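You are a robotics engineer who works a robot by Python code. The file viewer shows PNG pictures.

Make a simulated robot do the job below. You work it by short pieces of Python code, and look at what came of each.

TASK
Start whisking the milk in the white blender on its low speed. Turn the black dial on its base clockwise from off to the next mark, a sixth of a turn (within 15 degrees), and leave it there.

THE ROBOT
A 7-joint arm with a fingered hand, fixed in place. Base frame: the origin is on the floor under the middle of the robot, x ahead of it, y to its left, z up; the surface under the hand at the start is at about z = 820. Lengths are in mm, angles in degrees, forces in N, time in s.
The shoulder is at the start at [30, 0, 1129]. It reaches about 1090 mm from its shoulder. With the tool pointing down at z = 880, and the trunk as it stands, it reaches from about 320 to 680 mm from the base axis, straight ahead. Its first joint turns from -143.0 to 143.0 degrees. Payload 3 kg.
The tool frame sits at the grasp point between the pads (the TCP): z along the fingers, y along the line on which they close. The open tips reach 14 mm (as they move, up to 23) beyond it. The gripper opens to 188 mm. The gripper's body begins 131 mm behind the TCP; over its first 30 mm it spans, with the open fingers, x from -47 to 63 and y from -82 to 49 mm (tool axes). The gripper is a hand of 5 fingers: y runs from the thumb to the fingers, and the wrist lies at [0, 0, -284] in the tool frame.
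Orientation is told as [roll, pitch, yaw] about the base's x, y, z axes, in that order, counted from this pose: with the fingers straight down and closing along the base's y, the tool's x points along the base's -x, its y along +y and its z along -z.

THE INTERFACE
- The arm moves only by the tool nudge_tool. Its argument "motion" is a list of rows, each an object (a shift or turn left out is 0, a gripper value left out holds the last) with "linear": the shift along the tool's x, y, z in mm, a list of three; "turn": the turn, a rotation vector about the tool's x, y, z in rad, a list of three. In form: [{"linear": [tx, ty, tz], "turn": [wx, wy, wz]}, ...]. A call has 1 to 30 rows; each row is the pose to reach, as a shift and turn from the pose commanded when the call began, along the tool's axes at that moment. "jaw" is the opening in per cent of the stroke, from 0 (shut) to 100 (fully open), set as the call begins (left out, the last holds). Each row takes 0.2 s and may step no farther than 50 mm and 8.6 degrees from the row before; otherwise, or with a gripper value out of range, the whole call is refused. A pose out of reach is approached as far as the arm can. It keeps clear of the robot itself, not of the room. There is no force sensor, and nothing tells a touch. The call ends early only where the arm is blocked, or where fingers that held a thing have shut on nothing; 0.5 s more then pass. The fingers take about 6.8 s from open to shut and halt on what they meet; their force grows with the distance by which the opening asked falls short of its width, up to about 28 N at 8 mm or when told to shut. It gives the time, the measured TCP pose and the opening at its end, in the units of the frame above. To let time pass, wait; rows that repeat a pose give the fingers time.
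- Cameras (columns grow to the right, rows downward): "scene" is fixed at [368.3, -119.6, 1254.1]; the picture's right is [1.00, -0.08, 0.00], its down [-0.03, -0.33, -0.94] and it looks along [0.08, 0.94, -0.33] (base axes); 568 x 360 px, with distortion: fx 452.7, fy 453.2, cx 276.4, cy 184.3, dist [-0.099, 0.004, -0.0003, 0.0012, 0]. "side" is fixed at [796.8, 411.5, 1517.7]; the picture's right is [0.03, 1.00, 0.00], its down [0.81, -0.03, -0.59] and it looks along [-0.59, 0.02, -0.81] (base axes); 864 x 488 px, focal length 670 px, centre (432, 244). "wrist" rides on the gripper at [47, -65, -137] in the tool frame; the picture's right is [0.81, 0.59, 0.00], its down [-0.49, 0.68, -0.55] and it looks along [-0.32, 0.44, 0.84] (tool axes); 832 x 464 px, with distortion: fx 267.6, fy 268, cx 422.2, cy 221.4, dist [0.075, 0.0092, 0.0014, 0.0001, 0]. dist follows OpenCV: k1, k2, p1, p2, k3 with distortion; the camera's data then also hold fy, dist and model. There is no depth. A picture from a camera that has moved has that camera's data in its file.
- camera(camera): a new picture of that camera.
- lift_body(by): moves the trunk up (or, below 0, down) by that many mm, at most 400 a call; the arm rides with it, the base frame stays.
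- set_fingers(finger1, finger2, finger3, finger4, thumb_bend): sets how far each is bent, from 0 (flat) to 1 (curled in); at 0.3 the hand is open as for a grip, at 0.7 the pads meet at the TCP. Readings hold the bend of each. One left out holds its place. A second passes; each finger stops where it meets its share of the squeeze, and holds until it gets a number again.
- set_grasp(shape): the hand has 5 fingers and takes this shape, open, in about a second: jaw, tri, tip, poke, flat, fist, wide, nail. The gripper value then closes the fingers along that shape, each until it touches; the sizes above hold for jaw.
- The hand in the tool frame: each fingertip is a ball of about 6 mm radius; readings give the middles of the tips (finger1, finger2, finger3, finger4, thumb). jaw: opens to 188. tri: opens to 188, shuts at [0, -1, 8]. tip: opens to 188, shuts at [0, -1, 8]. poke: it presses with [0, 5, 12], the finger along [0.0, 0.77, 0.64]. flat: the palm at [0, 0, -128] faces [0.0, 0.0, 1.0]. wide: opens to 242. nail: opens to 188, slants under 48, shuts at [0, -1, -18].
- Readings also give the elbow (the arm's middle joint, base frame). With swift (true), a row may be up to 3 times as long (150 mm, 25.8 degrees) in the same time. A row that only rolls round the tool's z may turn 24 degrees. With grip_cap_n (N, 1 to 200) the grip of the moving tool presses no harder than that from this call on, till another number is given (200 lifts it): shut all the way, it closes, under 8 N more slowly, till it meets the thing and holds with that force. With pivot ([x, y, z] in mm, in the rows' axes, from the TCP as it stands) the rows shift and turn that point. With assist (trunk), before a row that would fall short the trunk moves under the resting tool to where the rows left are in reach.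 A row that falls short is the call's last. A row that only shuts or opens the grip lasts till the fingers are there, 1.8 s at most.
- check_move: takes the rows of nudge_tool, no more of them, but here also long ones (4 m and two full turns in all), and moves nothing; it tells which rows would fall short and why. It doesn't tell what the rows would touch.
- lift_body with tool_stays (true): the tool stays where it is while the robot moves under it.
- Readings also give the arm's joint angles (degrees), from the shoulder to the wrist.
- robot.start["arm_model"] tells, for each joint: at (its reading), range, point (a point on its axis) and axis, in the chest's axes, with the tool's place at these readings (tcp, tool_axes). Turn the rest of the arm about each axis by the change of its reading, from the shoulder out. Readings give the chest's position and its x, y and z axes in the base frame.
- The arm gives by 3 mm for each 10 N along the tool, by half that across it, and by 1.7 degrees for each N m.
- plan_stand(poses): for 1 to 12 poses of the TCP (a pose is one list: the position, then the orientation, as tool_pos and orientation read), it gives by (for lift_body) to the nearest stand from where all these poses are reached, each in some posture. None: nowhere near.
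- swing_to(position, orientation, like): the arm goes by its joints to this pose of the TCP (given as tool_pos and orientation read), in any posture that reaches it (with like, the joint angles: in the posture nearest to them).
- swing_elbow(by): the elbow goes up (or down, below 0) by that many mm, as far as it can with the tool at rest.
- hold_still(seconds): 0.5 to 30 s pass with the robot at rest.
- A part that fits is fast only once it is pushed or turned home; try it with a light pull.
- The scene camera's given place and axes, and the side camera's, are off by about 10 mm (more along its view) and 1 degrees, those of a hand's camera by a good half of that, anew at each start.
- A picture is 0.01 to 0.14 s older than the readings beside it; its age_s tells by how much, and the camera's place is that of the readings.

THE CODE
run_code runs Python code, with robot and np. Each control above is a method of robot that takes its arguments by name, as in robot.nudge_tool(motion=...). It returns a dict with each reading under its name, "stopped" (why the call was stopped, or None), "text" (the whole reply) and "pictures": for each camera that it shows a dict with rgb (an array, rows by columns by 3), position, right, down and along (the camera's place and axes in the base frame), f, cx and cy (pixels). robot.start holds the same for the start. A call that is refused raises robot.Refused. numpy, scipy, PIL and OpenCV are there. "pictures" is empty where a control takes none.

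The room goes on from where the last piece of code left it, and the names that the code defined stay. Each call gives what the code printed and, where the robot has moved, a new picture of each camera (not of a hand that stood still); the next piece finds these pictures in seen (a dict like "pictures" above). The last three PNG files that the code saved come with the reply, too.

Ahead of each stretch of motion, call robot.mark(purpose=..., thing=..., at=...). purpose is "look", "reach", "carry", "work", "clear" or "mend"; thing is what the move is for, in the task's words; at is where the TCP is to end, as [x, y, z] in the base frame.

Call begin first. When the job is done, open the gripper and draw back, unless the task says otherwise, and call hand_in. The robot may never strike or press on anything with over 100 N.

Request:
begin()

```text
The code runs in /workdir/runs/start0.
time: 0.0
tool_pos: [280.8, 522.2, 1061.8]
orientation: [0.1, 0.0, 0.0]
finger_gap: 188.0
shape: jaw
bend: [0.3, 0.3, 0.3, 0.3, 0.3]
fingertips: [[94.8, -31.1, 7.8], [58.6, 81.5, 7.6], [-58.9, 80.7, 8.8], [-95.6, -31.1, 7.8], [-0.3, -100.3, 8.1]]
joint angles: [-63.0, 19.1, -0.9, 10.5, 1.0, 26.9, -25.6]
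elbow: [197.5, 347.9, 1451.0]
trunk travel left (down, up): [-237.0, 253.0]
chest position: [0.4, 0.1, 1215.1]
chest axes: [[1.0, 0.0, 0.0], [0.0, 1.0, 0.0], [0.0, 0.0, 1.0]]
at 0 s; pictures: scene, wrist, side
```

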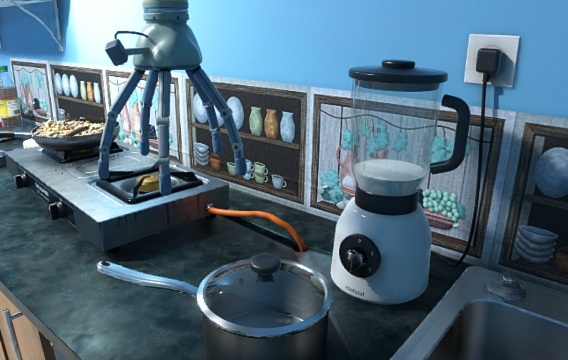

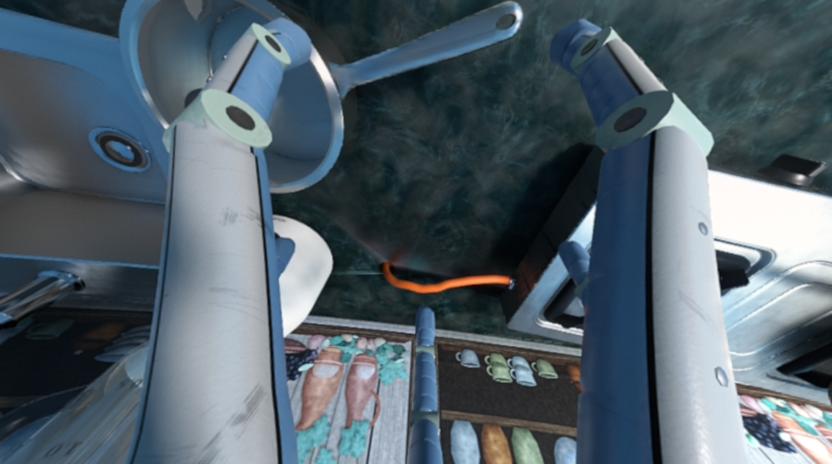

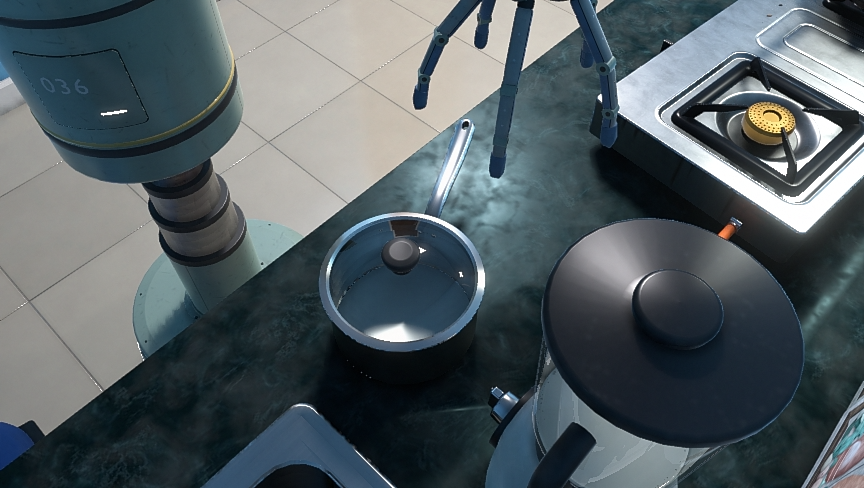

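```python
from PIL import Image
import cv2, json
S=robot.start
print({k:v for k,v in S.items() if k not in('pictures',)})
for k,p in S['pictures'].items():
    print(k,{a:b for a,b in p.items() if a!='rgb'})
def crop(p,box,s,name):
    im=Image.fromarray(np.asarray(p['rgb']).astype(np.uint8)).crop(box)
    im=im.resize((im.width*s,im.height*s),Image.BICUBIC); im.save(name)
crop(S['pictures']['scene'],(320,200,440,310),8,'a.png')
crop(S['pictures']['side'],(460,360,580,488),8,'b.png')
crop(S['pictures']['scene'],(0,0,568,360),2,'c.png')
```

```text
{'stopped': None, 'text': 'time: 0.0\ntool_pos: [280.8, 522.2, 1061.8]\norientation: [0.1, 0.0, 0.0]\nfinger_gap: 188.0\nshape: jaw\nbend: [0.3, 0.3, 0.3, 0.3, 0.3]\nfingertips: [[94.8, -31.1, 7.8], [58.6, 81.5, 7.6], [-58.9, 80.7, 8.8], [-95.6, -31.1, 7.8], [-0.3, -100.3, 8.1]]\njoint angles: [-63.0, 19.1, -0.9, 10.5, 1.0, 26.9, -25.6]\nelbow: [197.5, 347.9, 1451.0]\ntrunk travel left (down, up): [-237.0, 253.0]\nchest position: [0.4, 0.1, 1215.1]\nchest axes: [[1.0, 0.0, 0.0], [0.0, 1.0, 0.0], [0.0, 0.0, 1.0]]', 'time': 0.0, 'tool_pos': [280.8, 522.2, 1061.8], 'orientation': [0.1, 0.0, 0.0], 'finger_gap': 188.0, 'shape': 'jaw', 'bend': [0.3, 0.3, 0.3, 0.3, 0.3], 'fingertips': [[94.8, -31.1, 7.8], [58.6, 81.5, 7.6], [-58.9, 80.7, 8.8], [-95.6, -31.1, 7.8], [-0.3, -100.3, 8.1]], 'joint angles': [-63.0, 19.1, -0.9, 10.5, 1.0, 26.9, -25.6], 'elbow': [197.5, 347.9, 1451.0], 'trunk travel left (down, up)': [-237.0, 253.0], 'chest position': [0.4, 0.1, 1215.1], 'chest axes': [[1.0, 0.0, 0.0], [0.0, 1.0, 0.0], [0.0, 0.0, 1.0]], 'arm_model': {'at': [-63.04, 19.11, -0.91, 10.49, 0.99, 26.89, -25.6], 'range': [[-141.0, 141.0], [-24.0, 37.0], [-36.0, 36.0], [-17.0, 37.0], [-164.0, 164.0], [-39.0, 39.0], [-172.0, 172.0]], 'point': [[30.0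, 0.0, -85.0], [56.0, 51.1, 104.9], [101.4, 142.5, 170.3], [197.9, 348.1, 239.4], [223.7, 402.0, 229.6], [280.7, 521.0, 130.6], [280.7, 521.0, 70.6]], 'axis': [[0.0, 0.0, -1.0], [-2.6739, 1.3602, 0.0], [0.4895, 0.9622, -1.6836], [-3.6117, 1.7179, -0.0682], [0.4264, 0.89, -0.1618], [-2.7055, 1.2962, 0.0], [0.0, 0.0001, -1.0]], 'slides': [False, False, False, False, False, False, False], 'tcp': [280.8, 521.1, -153.3], 'tool_axes': [[-1.0, -0.0001, 0.0], [-0.0001, 1.0, 0.0001], [0.0, 0.0001, -1.0]]}}
scene {'position': array([ 368.3, -119.6, 1254.1]), 'right': array([ 0.9968, -0.0798,  0.    ]), 'down': array([-0.0263, -0.3279, -0.9443]), 'along': array([ 0.0754,  0.9413, -0.3289]), 'f': 452.7, 'cx': 276.4, 'cy': 184.3, 'fy': 453.2, 'dist': array([-0.099 ,  0.004 , -0.0003,  0.0012,  0.    ]), 'model': 'radial', 'age_s': 0.099}
wrist {'position': array([ 235.2,  456.8, 1197.1]), 'right': array([-8.091e-01,  5.877e-01, -4.000e-04]), 'down': array([0.4928, 0.6788, 0.5444]), 'along': array([ 0.3202,  0.4402, -0.8388]), 'f': 267.6, 'cx': 422.2, 'cy': 221.4, 'fy': 268.0, 'dist': array([0.075 , 0.0092, 0.0014, 0.0001, 0.    ]), 'model': 'radial', 'age_s': 0.022}
side {'position': array([ 796.8,  411.5, 1517.7]), 'right': array([0.0317, 0.9995, 0.    ]), 'down': array([ 0.807 , -0.0256, -0.59  ]), 'along': array([-0.5897,  0.0187, -0.8074]), 'f': 670.4, 'cx': 432.0, 'cy': 244.0, 'age_s': 0.048}
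at 0 s; pictures: a.png, b.png, c.png
```

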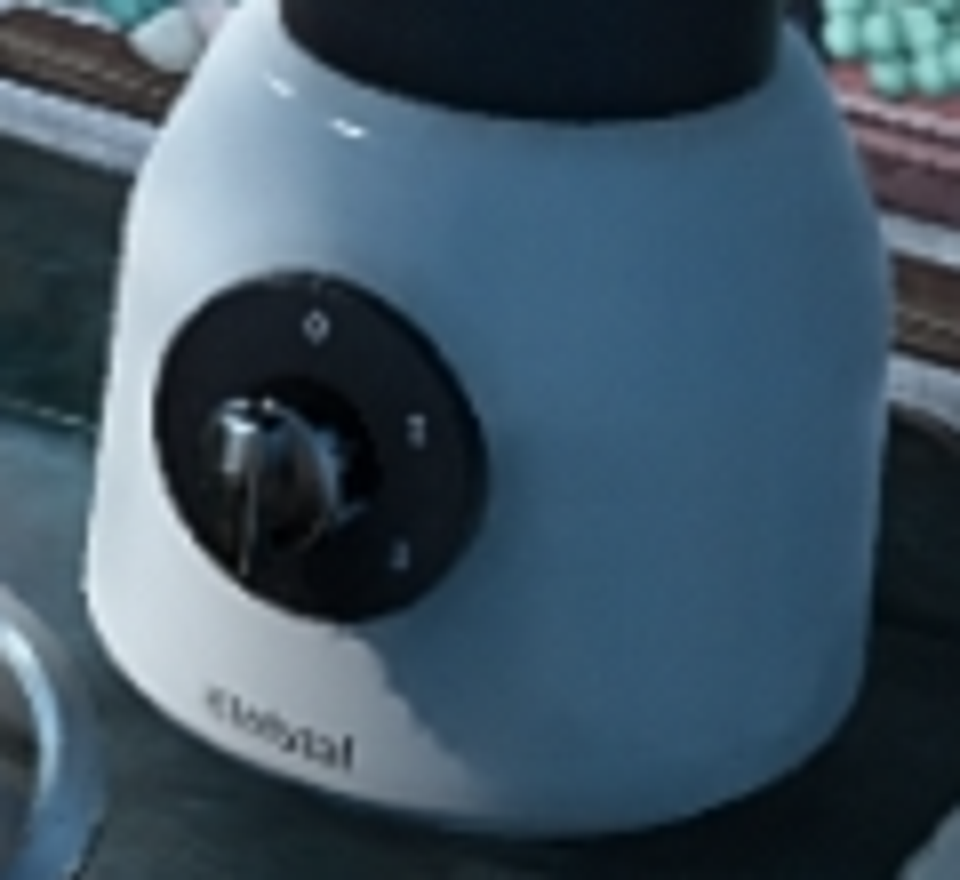

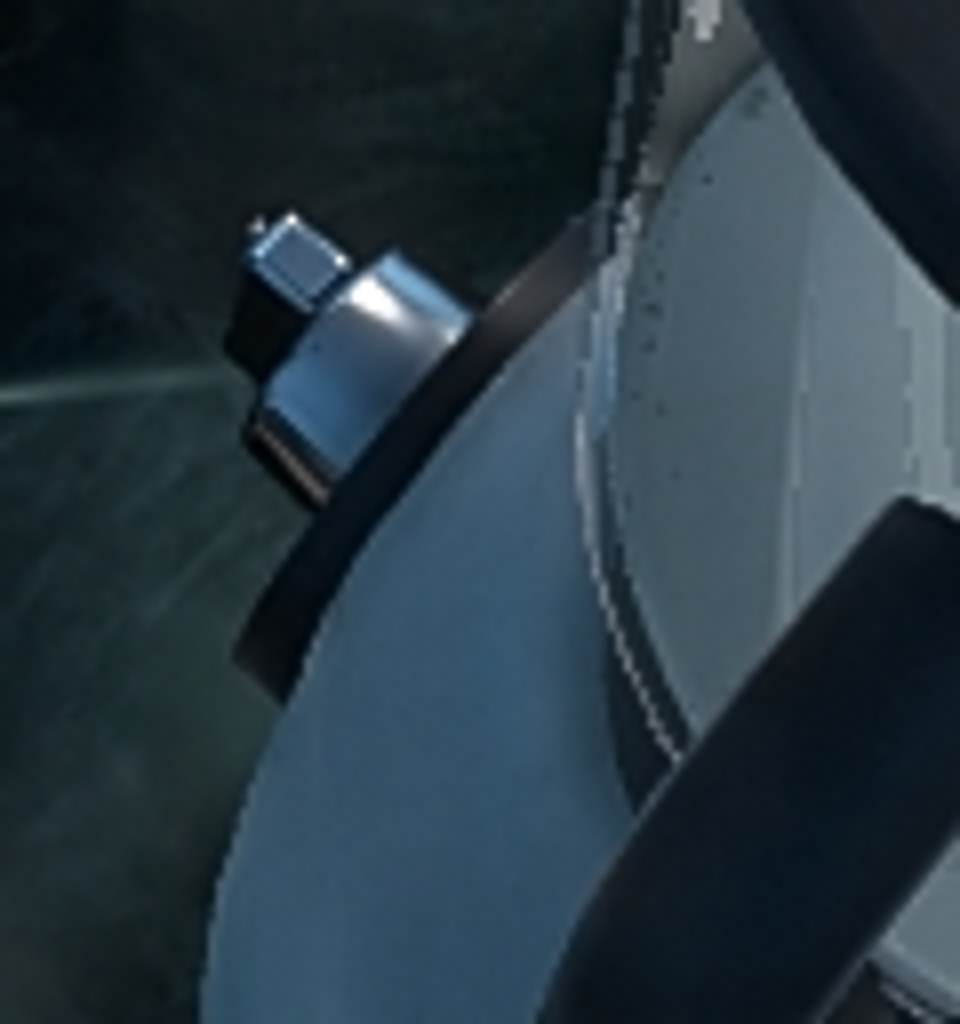

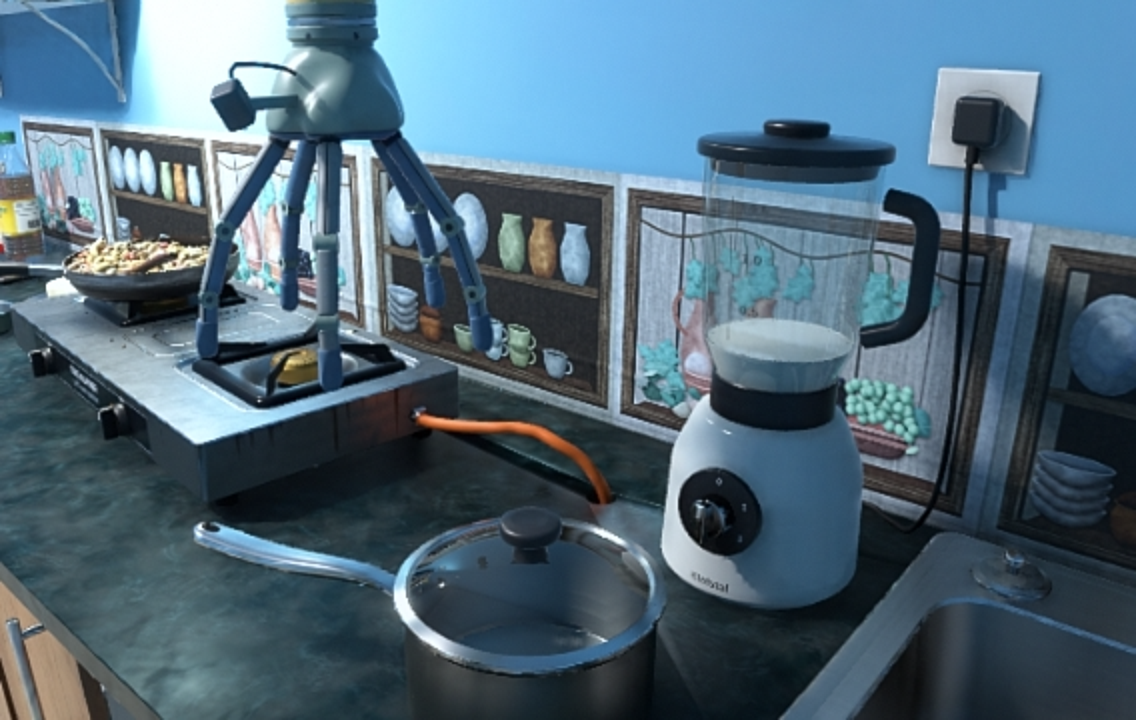

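```python
from scipy.spatial.transform import Rotation as Rot
from scipy.optimize import least_squares
np.set_printoptions(precision=2,suppress=True,linewidth=150)
def KD(p):
    K=np.array([[p['f'],0,p['cx']],[0,p.get('fy',p['f']),p['cy']],[0,0,1.]])
    return K,np.array(p.get('dist',np.zeros(5)),float)
def RC(p): return np.array([p['right'],p['down'],p['along']],float)
def ray(p,uv):
    K,D=KD(p)
    x=cv2.undistortPointsIter(np.array([[uv]],float),K,D,None,None,(3,100,1e-9))[0,0]
    d=RC(p).T@np.array([x[0],x[1],1]); return np.array(p['position'],float),d/np.linalg.norm(d)
def proj(p,X):
    K,D=KD(p); X=np.atleast_2d(X).astype(float)
    c=(X-p['position'])@RC(p).T
    return cv2.projectPoints(c,np.zeros(3),np.zeros(3),K,D)[0][:,0]
def tri(*obs):
    A=np.zeros((3,3));b=np.zeros(3);rs=[ray(p,uv) for p,uv in obs]
    for o,d in rs:
        M=np.eye(3)-np.outer(d,d);A+=M;b+=M@o
    X=np.linalg.solve(A,b)
    return X,[round(float(np.linalg.norm(np.cross(X-o,d))),1) for o,d in rs]
def onz(p,uv,z):
    o,d=ray(p,uv); return o+d*(z-o[2])/d[2]
R0=np.diag([-1.,1,-1])
def Rof(o): return Rot.from_euler('xyz',o,degrees=True).as_matrix()@R0
def oof(R): return Rot.from_matrix(R@R0.T).as_euler('xyz',degrees=True)
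P=S['pictures'];sc,sd,wr=P['scene'],P['side'],P['wrist']
tips=np.array(S['fingertips'])@Rof(S['orientation']).T+S['tool_pos']
print(tips);print(proj(sc,tips));print(proj(sd,tips));print(proj(wr,tips))
print('bar top',tri((sc,(320+238/8-.5,200+420/8-.5)),(sd,(460+298/8-.5,360+262/8-.5))))
print('pan knob',tri((sc,(265,261)),(sd,(400,252))))
print('handle hole',tri((sc,(104.5,263)),(sd,(466,124)),(wr,(507,21))))
print('blender lid',tri((sc,(398,62.5)),(sd,(680,309))))
print('hose',tri((sc,(209,208)),(sd,(735,223)),(wr,(512,283))))
print('stove corner',tri((sc,(98,222)),(sd,(598,96))))
crop(sd,(300,0,700,400),3,'a.png')
crop(sc,(80,0,340,360),3,'b.png')
```

```text
[[ 186.    491.11 1053.95]
 [ 222.2   603.71 1054.34]
 [ 339.7   602.92 1053.14]
 [ 376.4   491.11 1053.95]
 [ 281.1   421.91 1053.52]]
[[112.43 179.68]
 [152.35 156.98]
 [224.09 156.09]
 [247.72 176.21]
 [173.51 195.48]]
[[486.84  42.42]
 [594.7   61.33]
 [614.88 140.9 ]
 [503.19 171.26]
 [426.14 103.25]]
[[564.03  35.02]
 [569.45 245.25]
 [423.91 310.94]
 [279.7  244.19]
 [286.83  35.11]]
bar top (array([533.63, 483.49, 927.29]), [6.3, 6.3])
pan knob (array([398.56, 393.26, 967.91]), [4.9, 4.9])
handle hole (array([169.24, 480.31, 924.08]), [9.0, 8.0, 7.4])
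blender lid (array([ 609.34,  554.84, 1203.14]), [5.2, 5.2])
hose (array([303.29, 797.54, 881.62]), [8.5, 8.0, 5.8])
stove corner (array([104.21, 658.26, 911.25]), [8.0, 8.0])
at 0 s; pictures: a.png, b.png
```

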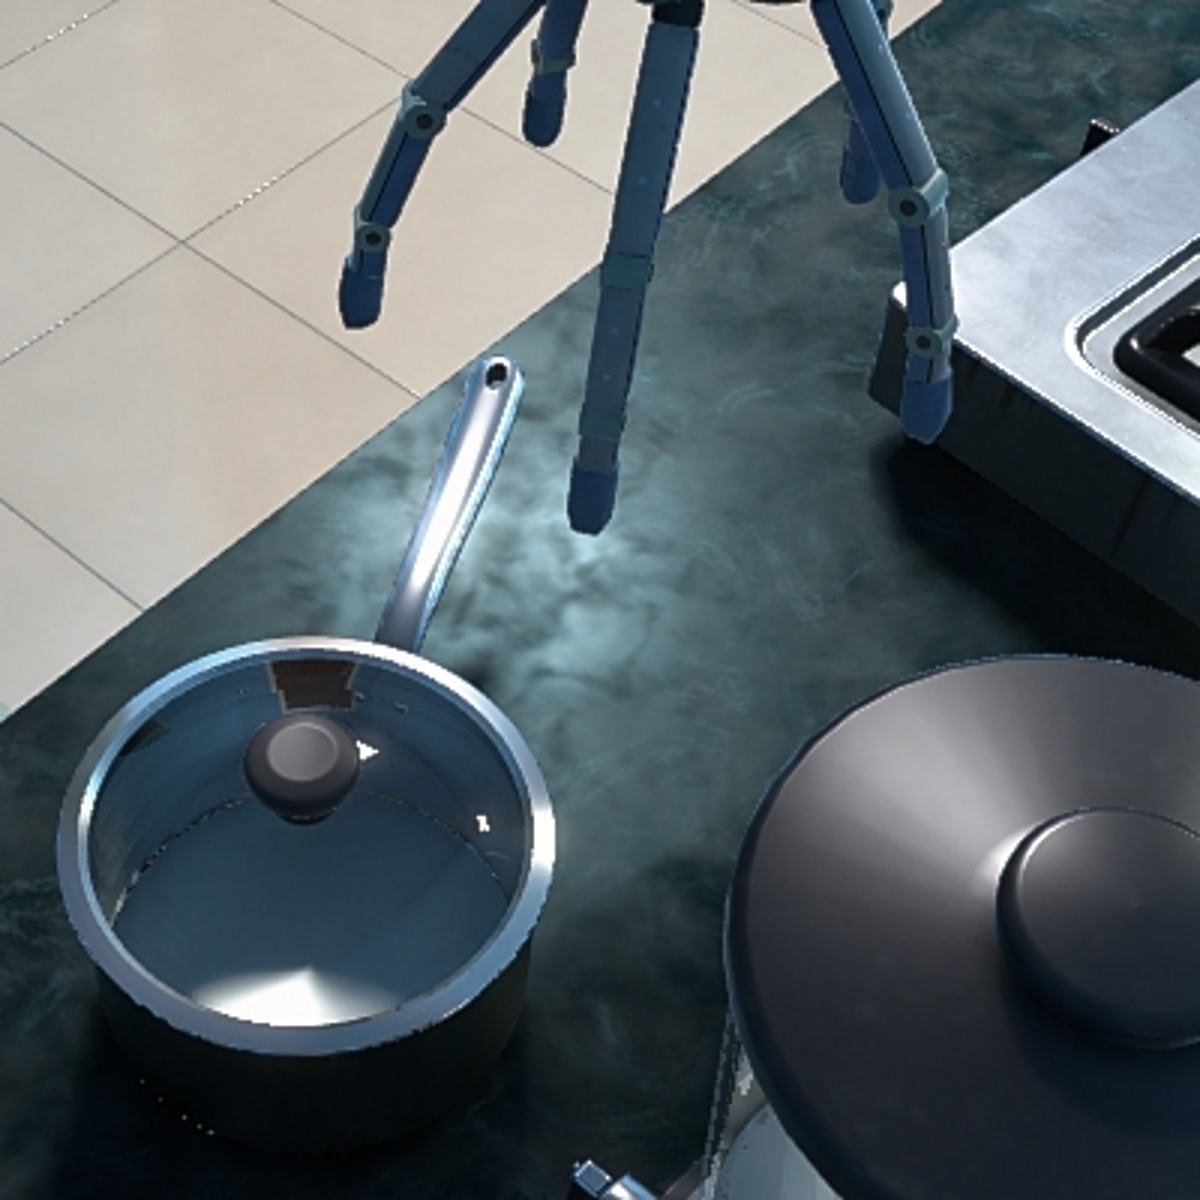

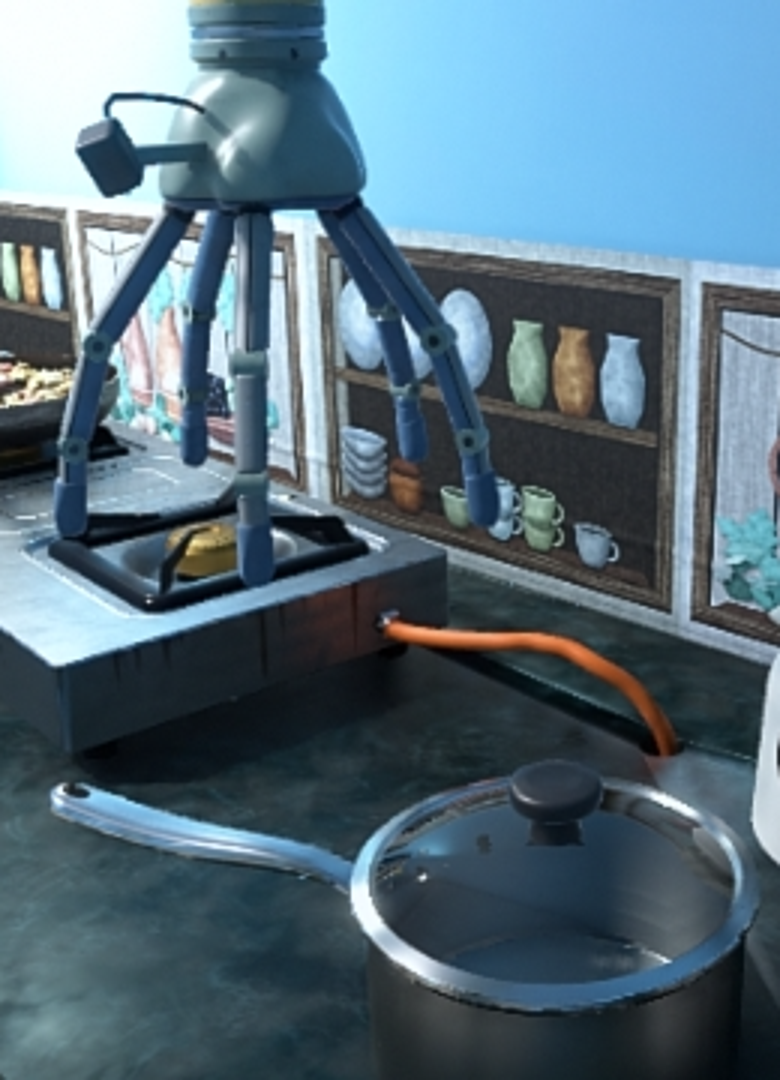

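```python
from PIL import ImageDraw
def gcrop(p,box,s,name=None,gamma=1.0,step=10,pts=None,lines=None,grid=True):
    a=np.asarray(p['rgb']).astype(float)/255
    a=(a**gamma*255).astype(np.uint8)
    im=Image.fromarray(a).crop(box); im=im.resize((im.width*s,im.height*s),Image.BICUBIC)
    d=ImageDraw.Draw(im,'RGBA')
    T=lambda u,v:((u-box[0]+.5)*s,(v-box[1]+.5)*s)
    if grid:
        for u in range((box[0]//step+1)*step,box[2],step):
            x=T(u,0)[0]; d.line([(x,0),(x,im.height)],fill=(255,255,0,45)); d.text((x+2,0),str(u),fill=(255,255,0,255))
        for v in range((box[1]//step+1)*step,box[3],step):
            y=T(0,v)[1]; d.line([(0,y),(im.width,y)],fill=(255,255,0,45)); d.text((0,y+2),str(v),fill=(255,255,0,255))
    if pts is not None:
        for u,v in pts:
            x,y=T(u,v); d.ellipse([x-2,y-2,x+2,y+2],fill=(255,0,0,255))
    if lines is not None:
        for L in lines: d.line([T(u,v) for u,v in L],fill=(255,60,60,200))
    if name: im.save(name)
    return im
gcrop(sc,(330,226,390,286),16,'a.png',0.55,5)
gcrop(sd,(480,378,550,456),14,'b.png',0.55,5)
gcrop(sc,(90,130,260,280),7,'c.png',0.7,10)
```

```text
at 0 s; pictures: a.png, b.png, c.png
```

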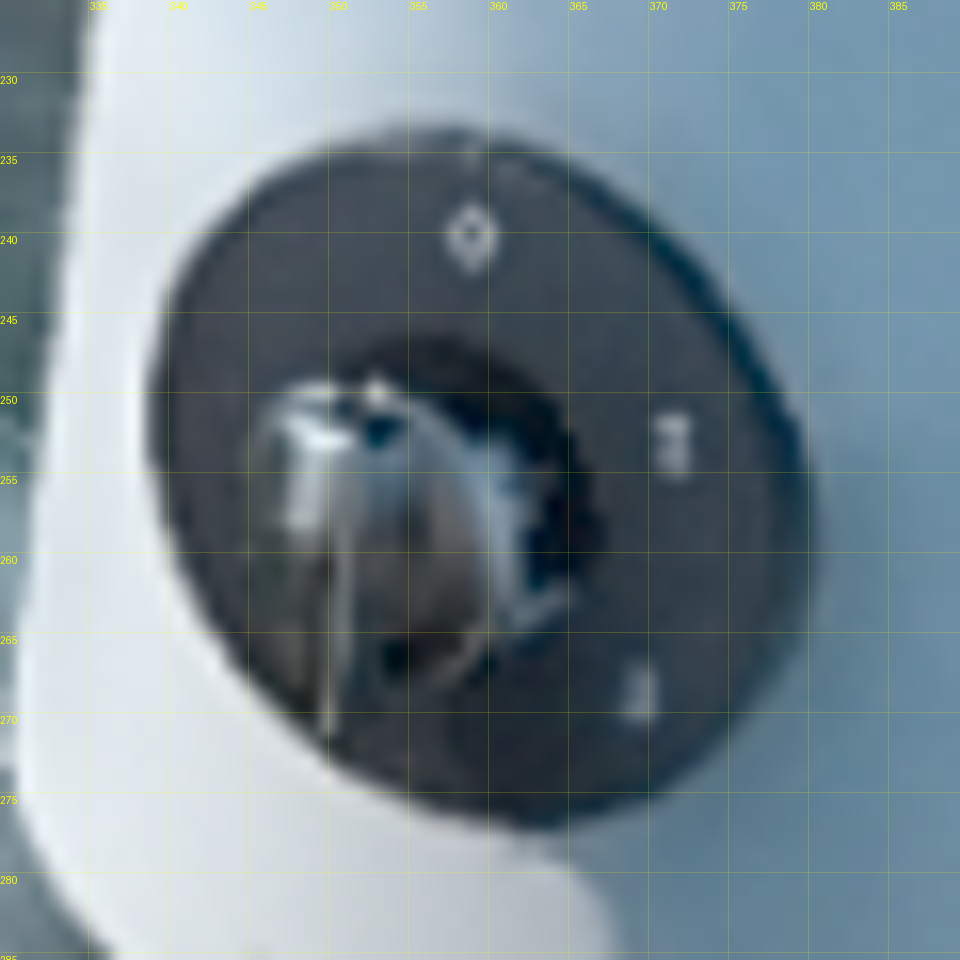

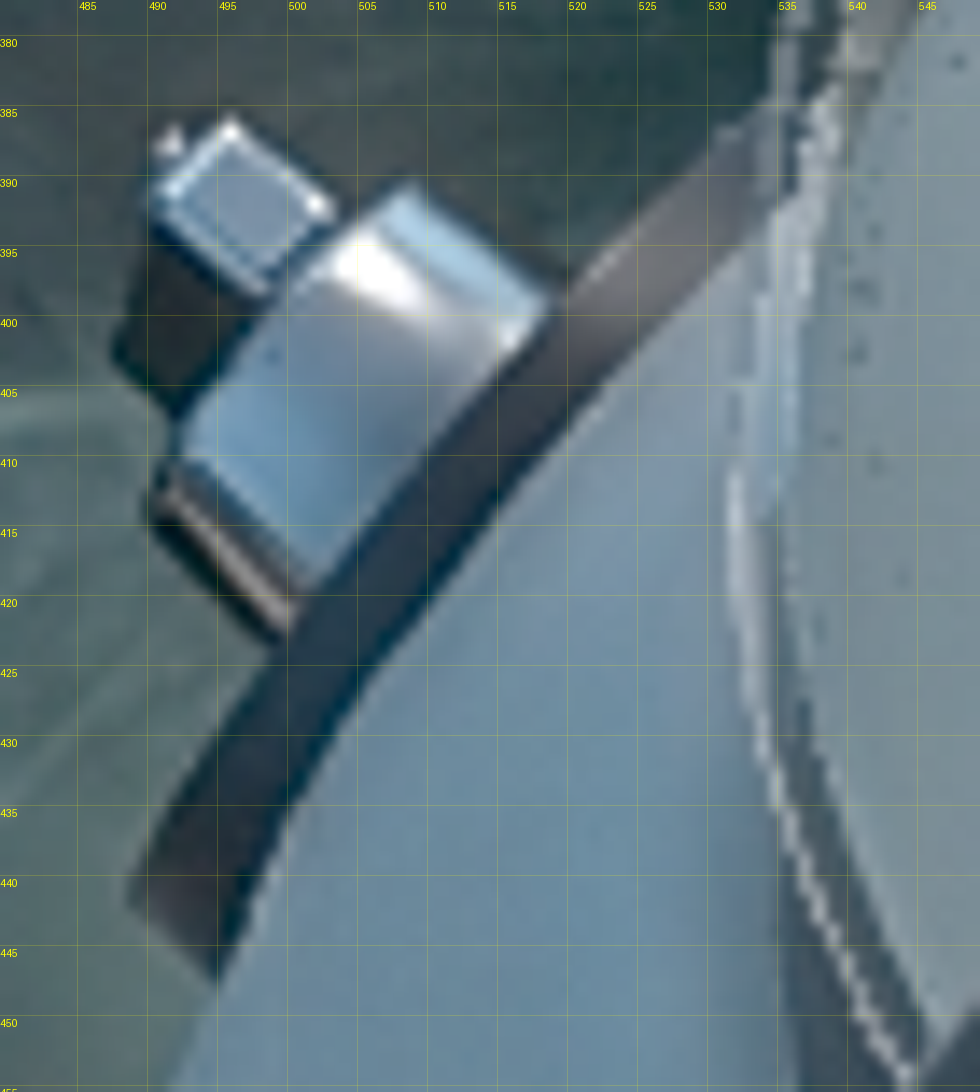

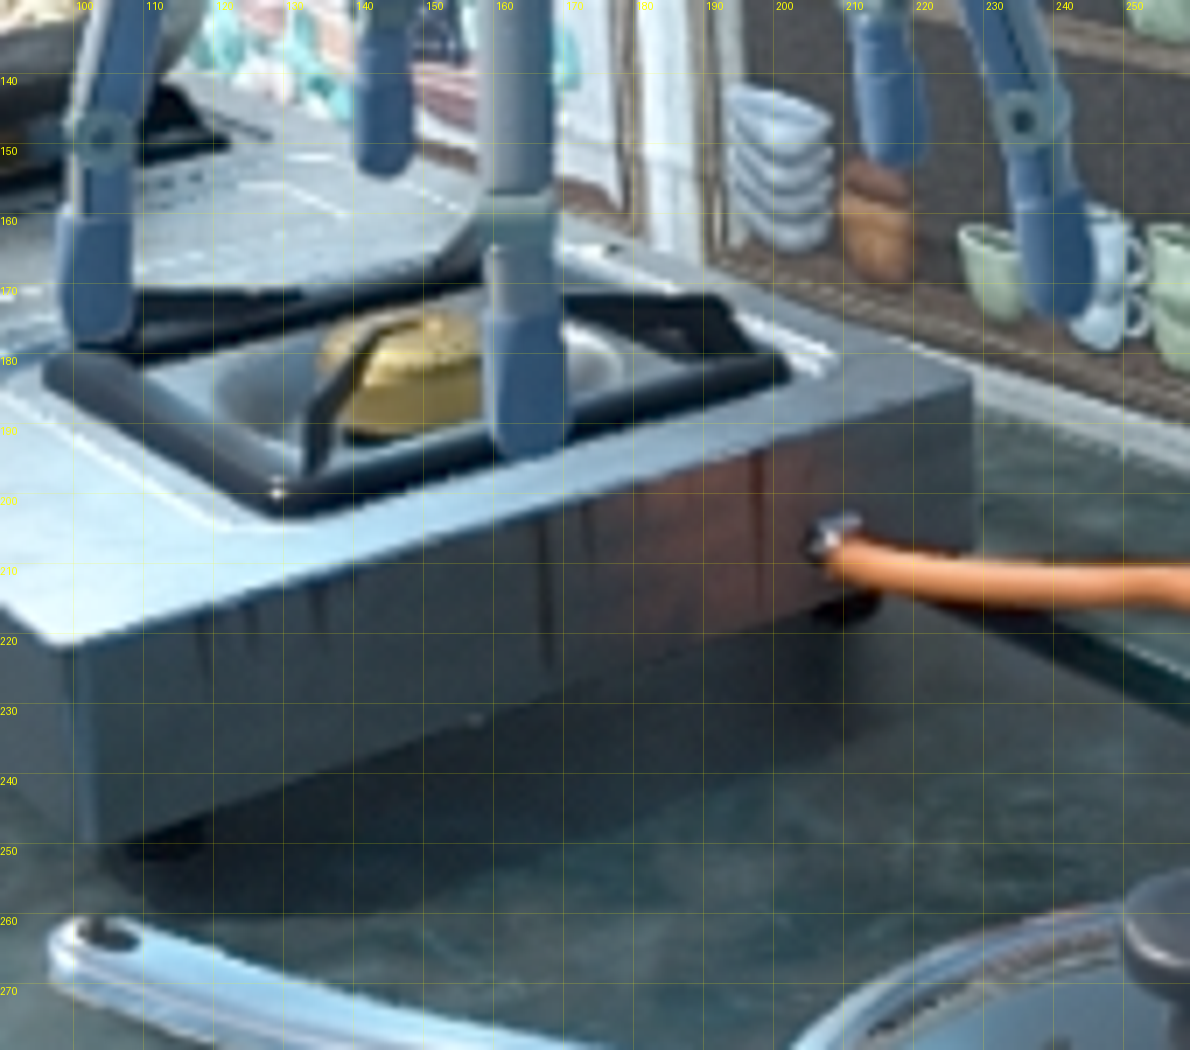

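```python
gcrop(sd,(400,20,630,190),5,'a.png',0.7,10)
gcrop(sd,(610,50,864,360),4,'b.png',0.7,10)
gcrop(wr,(320,0,640,350),3,'c.png',0.7,20)
```

```text
at 0 s; pictures: a.png, b.png, c.png
```

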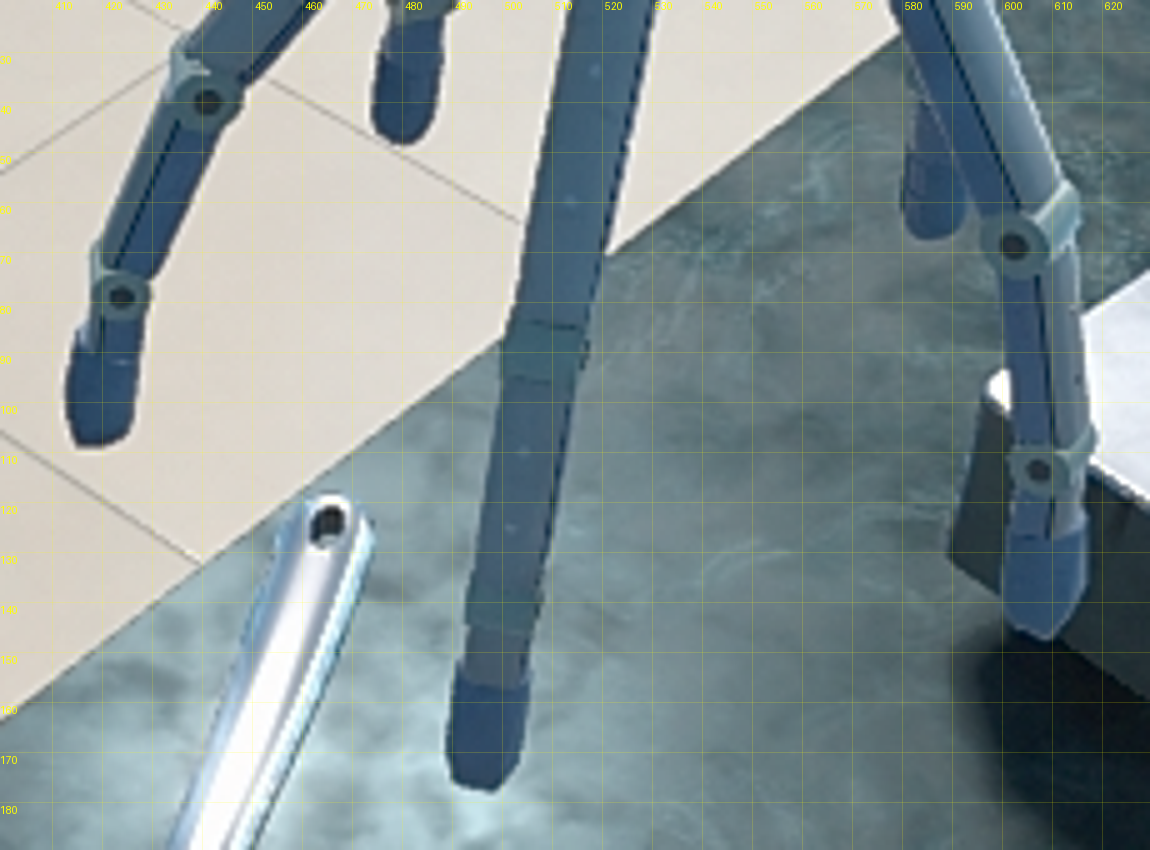

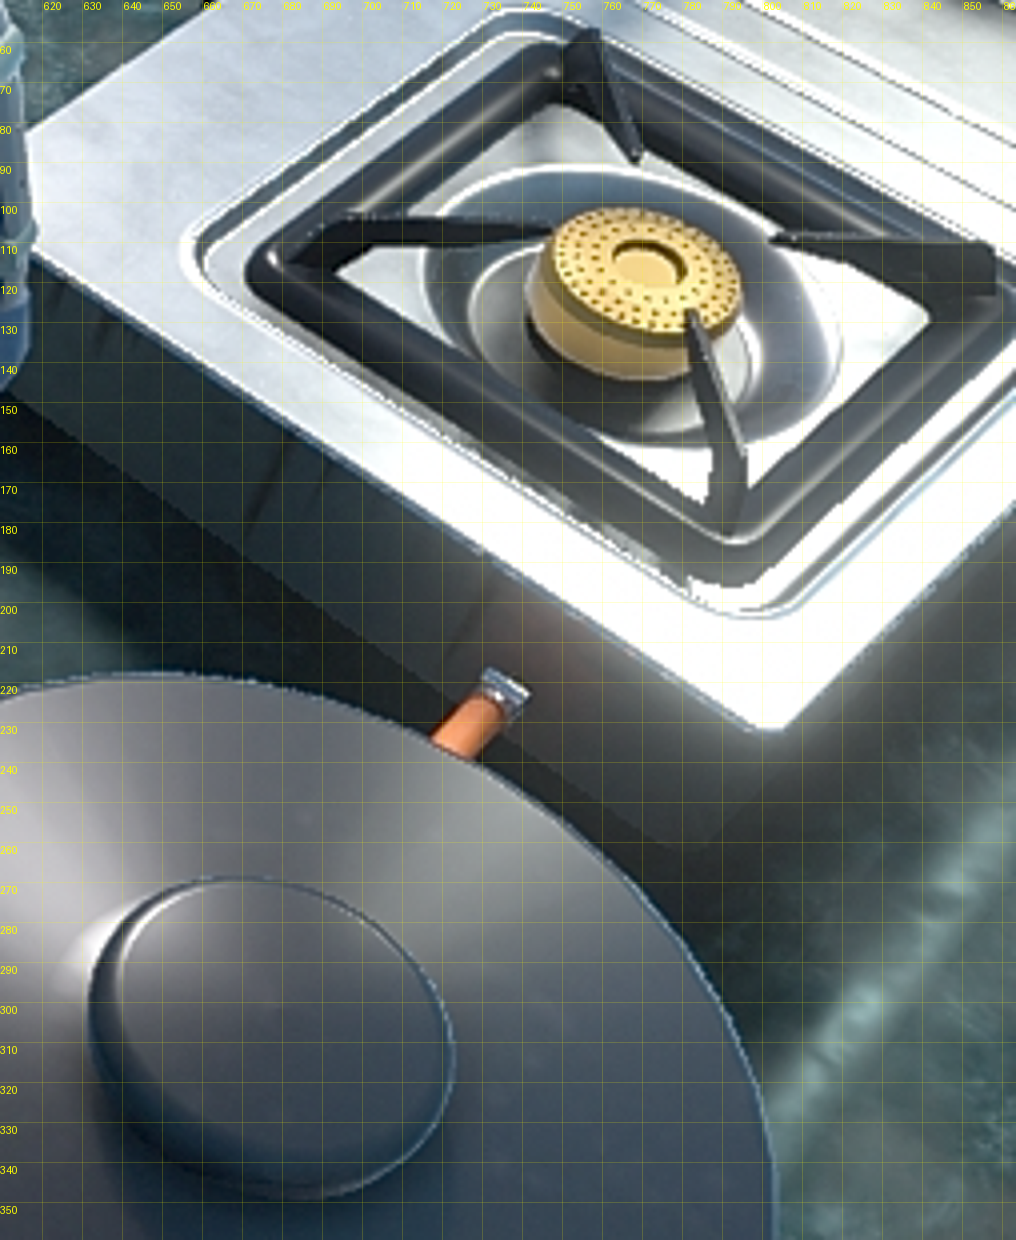

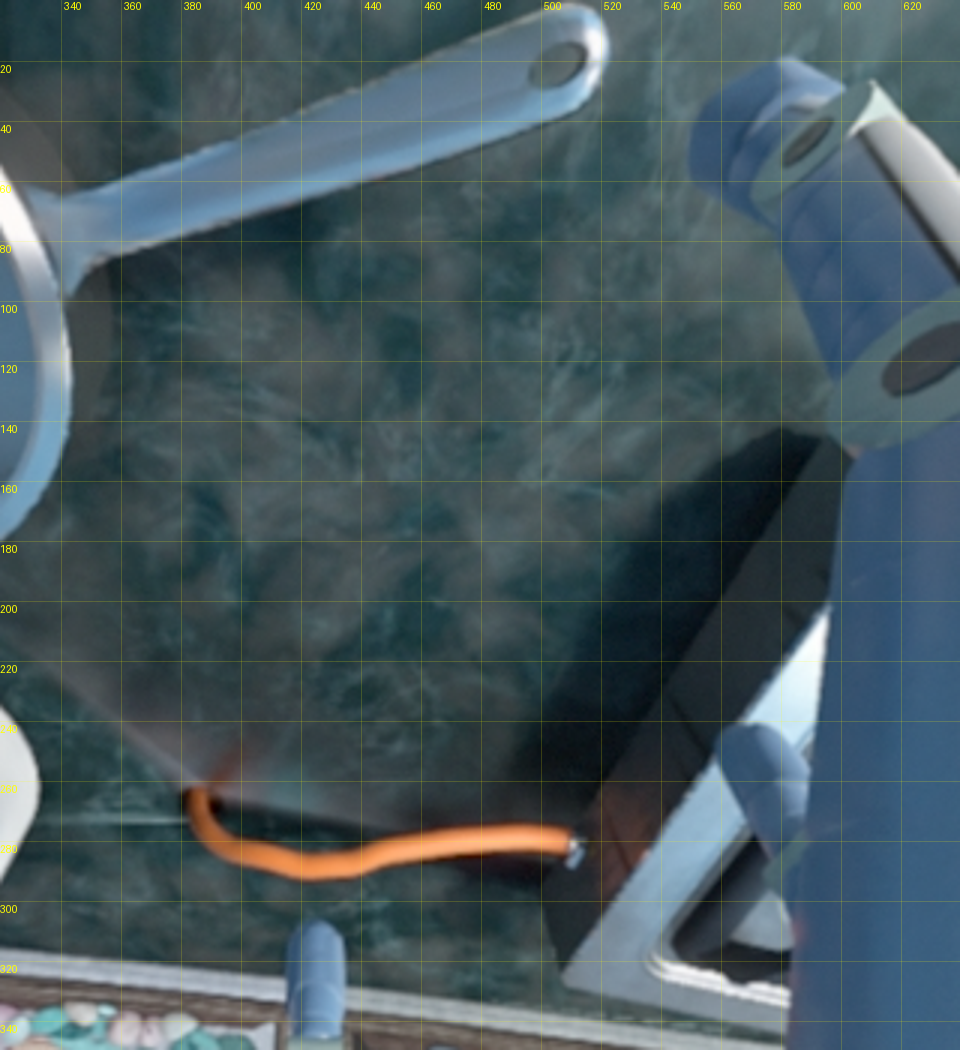

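```python
gcrop(sc,(185,240,345,360),7,'a.png',0.7,10)
gcrop(sd,(305,195,500,395),5,'b.png',0.7,10)
gcrop(sc,(320,50,480,310),4,'c.png',0.7,10)
```

```text
at 0 s; pictures: a.png, b.png, c.png
```

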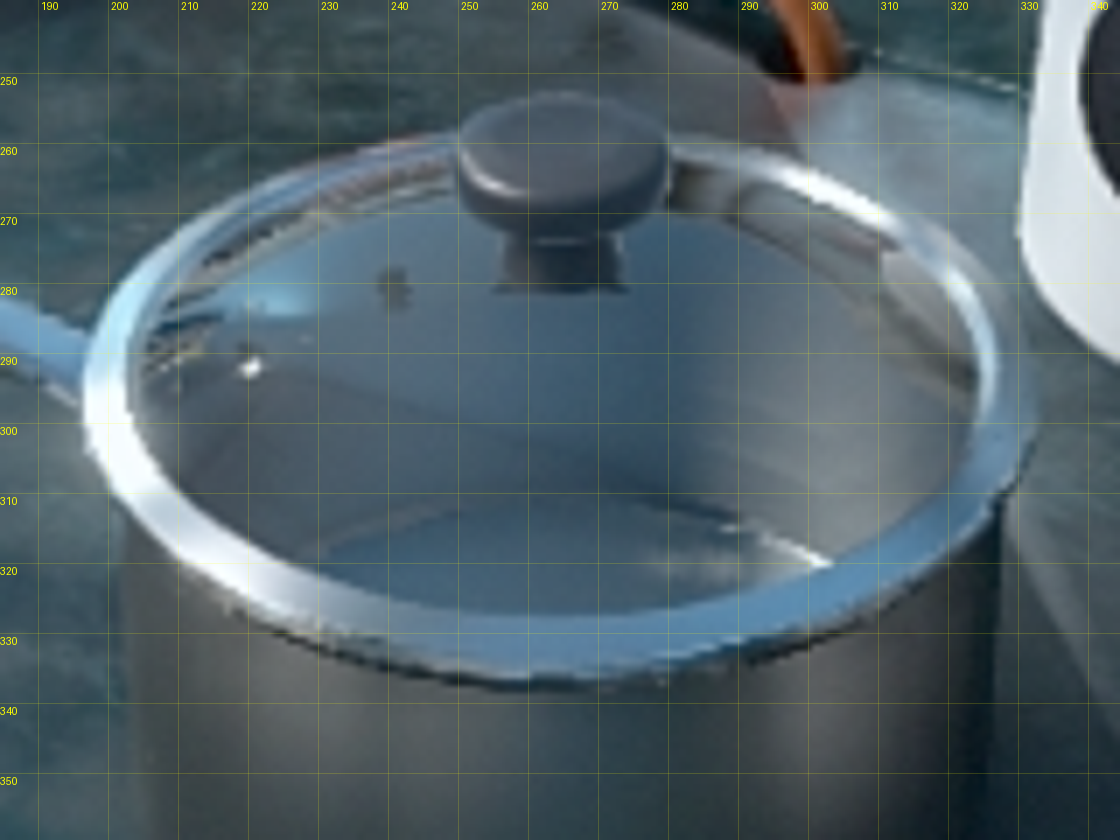

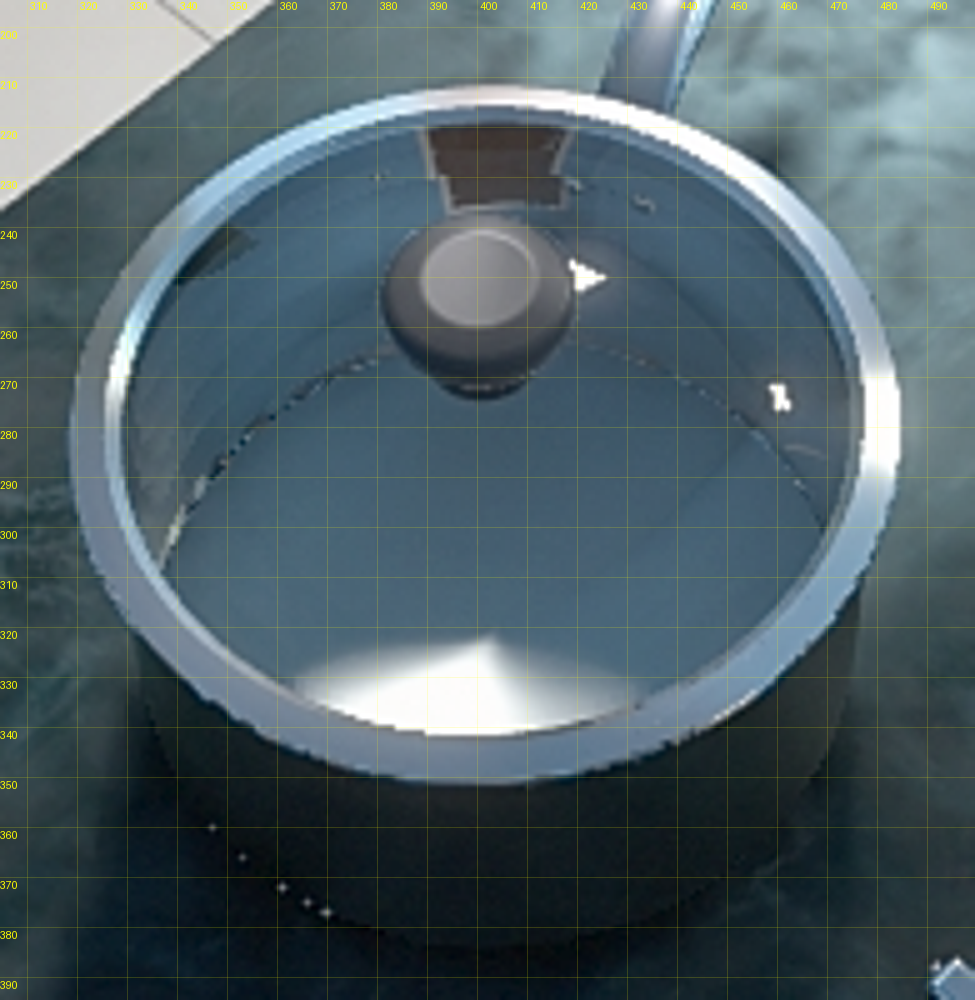

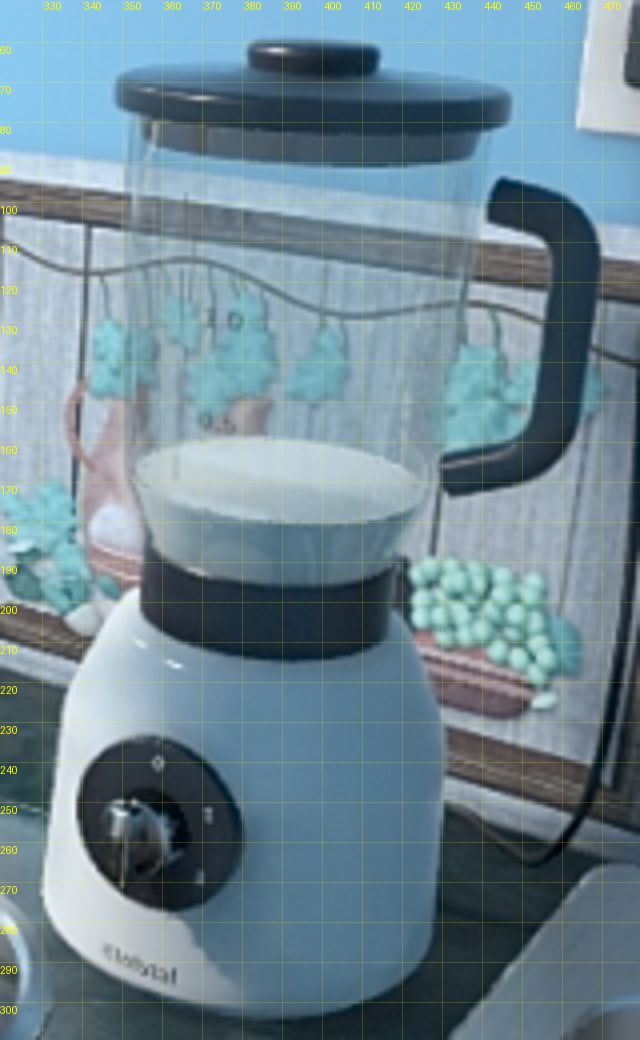

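```python
def adj(p,x):
    q=dict(p); Rm=RC(p); Rn=Rot.from_rotvec(np.radians(x[3:6])).as_matrix()@Rm
    q['position']=np.array(p['position'])+Rm.T@x[:3]; q['right'],q['down'],q['along']=Rn; return q
tip_obs={'sc':[(103.3,173.5),(144.4,150.8),(217.2,149.4),(241.2,170.4),(164.8,189.8)],
 'sd':[(480.2,42.5),(586,62),(608.2,140.5),(496.5,171),(419.2,102.5)],
 'wr':[None,(570.5,251),(425,316),None,None]}
feat={'hole':dict(sc=(104.8,263),sd=(465.4,124.6),wr=(505.3,21)),
 'pknob':dict(sc=(264.8,259.3),sd=(400.4,250.2)),
 'lid':dict(sc=(398,61.5),sd=(680.5,307)),
 'hose':dict(sc=(208.5,207.5),sd=(734,224),wr=(510,281.5)),
 'c1':dict(sc=(98.5,221.7),sd=(596.5,97.5)),
 'c1b':dict(sc=(102.5,250.5),sd=(589.5,131)),
 'c2':dict(sc=(228.5,184),sd=(802,232),wr=(506.5,326.5)),
 'bar':dict(sc=(350.2,251.2),sd=(497,392.3)),
 'hosein':dict(sc=(301,249),wr=(386,265)),
}
names=list(feat)
cams0=dict(sc=sc,sd=sd,wr=wr)
X0=np.array([tri(*[(cams0[c],uv) for c,uv in feat[n].items()])[0] for n in names])
def res(x):
    cams={c:adj(cams0[c],x[6*i:6*i+6]) for i,c in enumerate(cams0)}
    r=[x[0:6]/[6,6,10,.6,.6,.6],x[6:12]/[6,6,10,.6,.6,.6],x[12:18]/[3.5,3.5,6,.4,.4,.4]]
    for c in cams:
        for t,uv in zip(tips,tip_obs[c]):
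            if uv: r.append((proj(cams[c],t)[0]-uv)/(1.5 if c=='wr' else .8))
    for n,X in zip(names,x[18:].reshape(-1,3)):
        for c,uv in feat[n].items(): r.append((proj(cams[c],X)[0]-uv)/1.0)
        if n=='hosein': r.append([(X[2]-822)/5])
    return np.concatenate(r)
o=least_squares(res,np.r_[np.zeros(18),X0.ravel()])
print(o.cost,o.x[:18].reshape(3,6))
cov=np.linalg.inv(o.jac.T@o.jac);sg=np.sqrt(np.diag(cov))
for n,X,s in zip(names,o.x[18:].reshape(-1,3),sg[18:].reshape(-1,3)): print(n,X,s)
cal=dict(scene=o.x[:6],side=o.x[6:12],wrist=o.x[12:18])
SC,SD,WR=adj(sc,cal['scene']),adj(sd,cal['side']),adj(wr,cal['wrist'])
# pan rim
rim_sc=[(196.5,297),(332.5,297),(264,336.5),(230,262.5),(300,262.5),(220,327),(310,325),(210,272),(320,273.5)]
rim_sd=[(318.5,282),(484.5,281),(402,211.5),(400,351.5),(340,235),(460,230),(340,330),(460,333.5)]
def rr(x):
    return [np.linalg.norm(onz(c,uv,x[2])[:2]-x[:2])-x[3] for c,L in((SC,rim_sc),(SD,rim_sd)) for uv in L]
q=least_squares(rr,[400,395,925,88]);print('rim',q.x,q.fun)
print('edge',onz(SD,(400,163.5),820),onz(SD,(579,26),820),onz(SD,(50,435),820))
```

```text
11.183368890335686 [[ 1.61  3.52 12.1   0.41 -0.6   0.04]
 [ 0.48  2.83 -0.91 -0.21 -0.49 -0.18]
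 [-0.94 -3.37 -0.22  0.01 -0.01  0.33]]
hole [173.79 482.05 920.24] [1.24 1.29 1.79]
pknob [401.62 398.07 965.35] [1.28 1.23 1.54]
lid [ 612.48  559.18 1196.47] [1.55 1.76 2.04]
hose [307.71 805.08 871.24] [1.61 2.5  2.48]
c1 [112.75 664.45 905.95] [2.38 2.29 2.52]
c1b [112.05 667.26 844.02] [2.53 2.54 2.92]
c2 [350.44 857.07 907.43] [1.63 2.68 2.38]
bar [538.55 487.   922.15] [1.49 1.38 2.07]
hosein [491.75 691.77 819.63] [2.41 3.61 3.04]
rim [401.14 398.38 917.15  90.02] [-2.51 -0.53  2.52  0.85  1.4   0.47  0.46  0.58 -0.42 -1.08 -1.58  0.2  -1.15  0.31  0.07 -0.97  1.4 ]
edge [144.15 395.92 820.  ] [-163.82  703.5   820.  ] [524.76  19.58 820.  ]
at 0 s; pictures: none, as the robot has not moved
```

```python
def frame(az,el):
    az,el=np.radians([az,el])
    a=np.array([np.cos(az)*np.cos(el),np.sin(az)*np.cos(el),-np.sin(el)]) # into the blender
    r=np.array([np.sin(az),-np.cos(az),0]); u=np.cross(r,a); return a,r,u
th=np.linspace(0,2*np.pi,361)
def circ(C,r,u,R): return C+R*(np.outer(np.sin(th),r)+np.outer(np.cos(th),u))
def dcurve(L,uv):
    A,B=L[:-1],L[1:];d=B-A;t=np.clip(((uv-A)*d).sum(1)/((d*d).sum(1)+1e-12),0,1)
    return np.linalg.norm(A+d*t[:,None]-uv,axis=1).min()
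def dres(x):
    C=x[:3];a,r,u=frame(x[3],x[4]);Rp,Rk,hk,hb,wb,Lb,Rm=x[5:]
    e=[]
    L=proj(SC,circ(C,r,u,Rp))
    e+=[dcurve(L,np.array(p))/.6 for p in[(338.6,251),(340,260),(345,268.5),(350,273),(355,275.7),(362,277.3),(340.5,244),(345,237.6),(355,234.8),(365,237.5),(372,244),(377.8,258)]]
    L=proj(SD,circ(C,r,u,Rp))
    e+=[dcurve(L,np.array(p))/.6 for p in[(488.5,441.5),(495,429.5),(500,422),(510,409),(520,398),(531,387)]]
    e+=list((L[L[:,1].argmax()]-(488.6,442.3))/1.)
    for k,uv in enumerate([(359,240.3),(371.6,253.3),(369.4,269)]):
        t=np.radians(60*k);e+=list((proj(SC,C+Rm*(np.sin(t)*r+np.cos(t)*u))[0]-uv)/.5)
    L=proj(SD,circ(C-a*hk,r,u,Rk))
    e+=list((L[L[:,1].argmax()]-(489.5,414))/.8)+list((L[L[:,1].argmin()]-(508.6,390.3))/.8)
    L=proj(SC,circ(C-a*hk,r,u,Rk))
    e+=[dcurve(L,np.array(p))/.8 for p in[(344.6,257),(360.6,261),(357,252.3),(357,268.5)]]
    L=proj(SC,circ(C,r,u,Rk))
    e+=[dcurve(L,np.array(p))/1. for p in[(356,246.6),(366.6,258),(363,249.6)]]
    F=C-a*(hk+hb)
    for X,c,uv in[(F+u*Lb-r*wb,SD,(496,385.8)),(F+u*Lb+r*wb,SD,(490.2,392)),(F-u*Lb+r*wb,SD,(487.3,403)),(F+a*hb+u*Lb-r*wb,SD,(504,392.5)),(F+a*hb+u*Lb+r*wb,SD,(498.3,399.3)),(F-u*Lb+r*wb,SC,(350.2,271.5)),(F+u*Lb+r*wb,SC,(351,253.2)),(F+u*Lb-r*wb,SC,(347,251.5))]:
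        e+=list((proj(c,X)[0]-uv)/.8)
    e.append(((np.array([612.5,559.2,0])-C)@r)/2)
    return np.array(e)
d=least_squares(dres,[552,500,907,44.3,0,35,15,14,10,4,14,24]);print(d.cost,d.x,np.sqrt(np.diag(np.linalg.inv(d.jac.T@d.jac))))
def dial_lines(x,ang=0):
    C=x[:3];a,r,u=frame(x[3],x[4]);Rp,Rk,hk,hb,wb,Lb,Rm=x[5:12]
    Ls=[circ(C,r,u,Rp),circ(C,r,u,Rk),circ(C-a*hk,r,u,Rk)]
    Q=Rot.from_rotvec(a*np.radians(ang));r2,u2=Q.apply(r),Q.apply(u)
    for h in(hk,hk+hb): Ls.append(np.array([C-a*h+u2*Lb*i+r2*wb*j for i,j in[(1,1),(1,-1),(-1,-1),(-1,1),(1,1)]]))
    return Ls
gcrop(SC,(330,226,390,286),14,'a.png',0.55,5,lines=[proj(SC,L) for L in dial_lines(d.x)],grid=False)
gcrop(SD,(480,378,550,456),12,'b.png',0.55,5,lines=[proj(SD,L) for L in dial_lines(d.x)],grid=False)
a,r,u=frame(d.x[3],d.x[4]);C=d.x[:3]
for n,X in dict(panknob=[401.6,398,965],hole=[174,482,920]).items(): print(n,(X-C)@np.array([a,r,u]).T)
```

```text
6.889704868420145 [554.   501.34 905.82  44.63   3.39  34.9   14.98  16.47  10.23   4.08  15.37  26.84] [0.26 0.33 0.3  0.47 0.61 0.34 0.4  0.48 0.55 0.34 0.62 0.5 ]
panknob [-184.24  -33.51   48.37]
hole [-284.37 -253.18   -2.64]
at 0 s; pictures: a.png, b.png
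```

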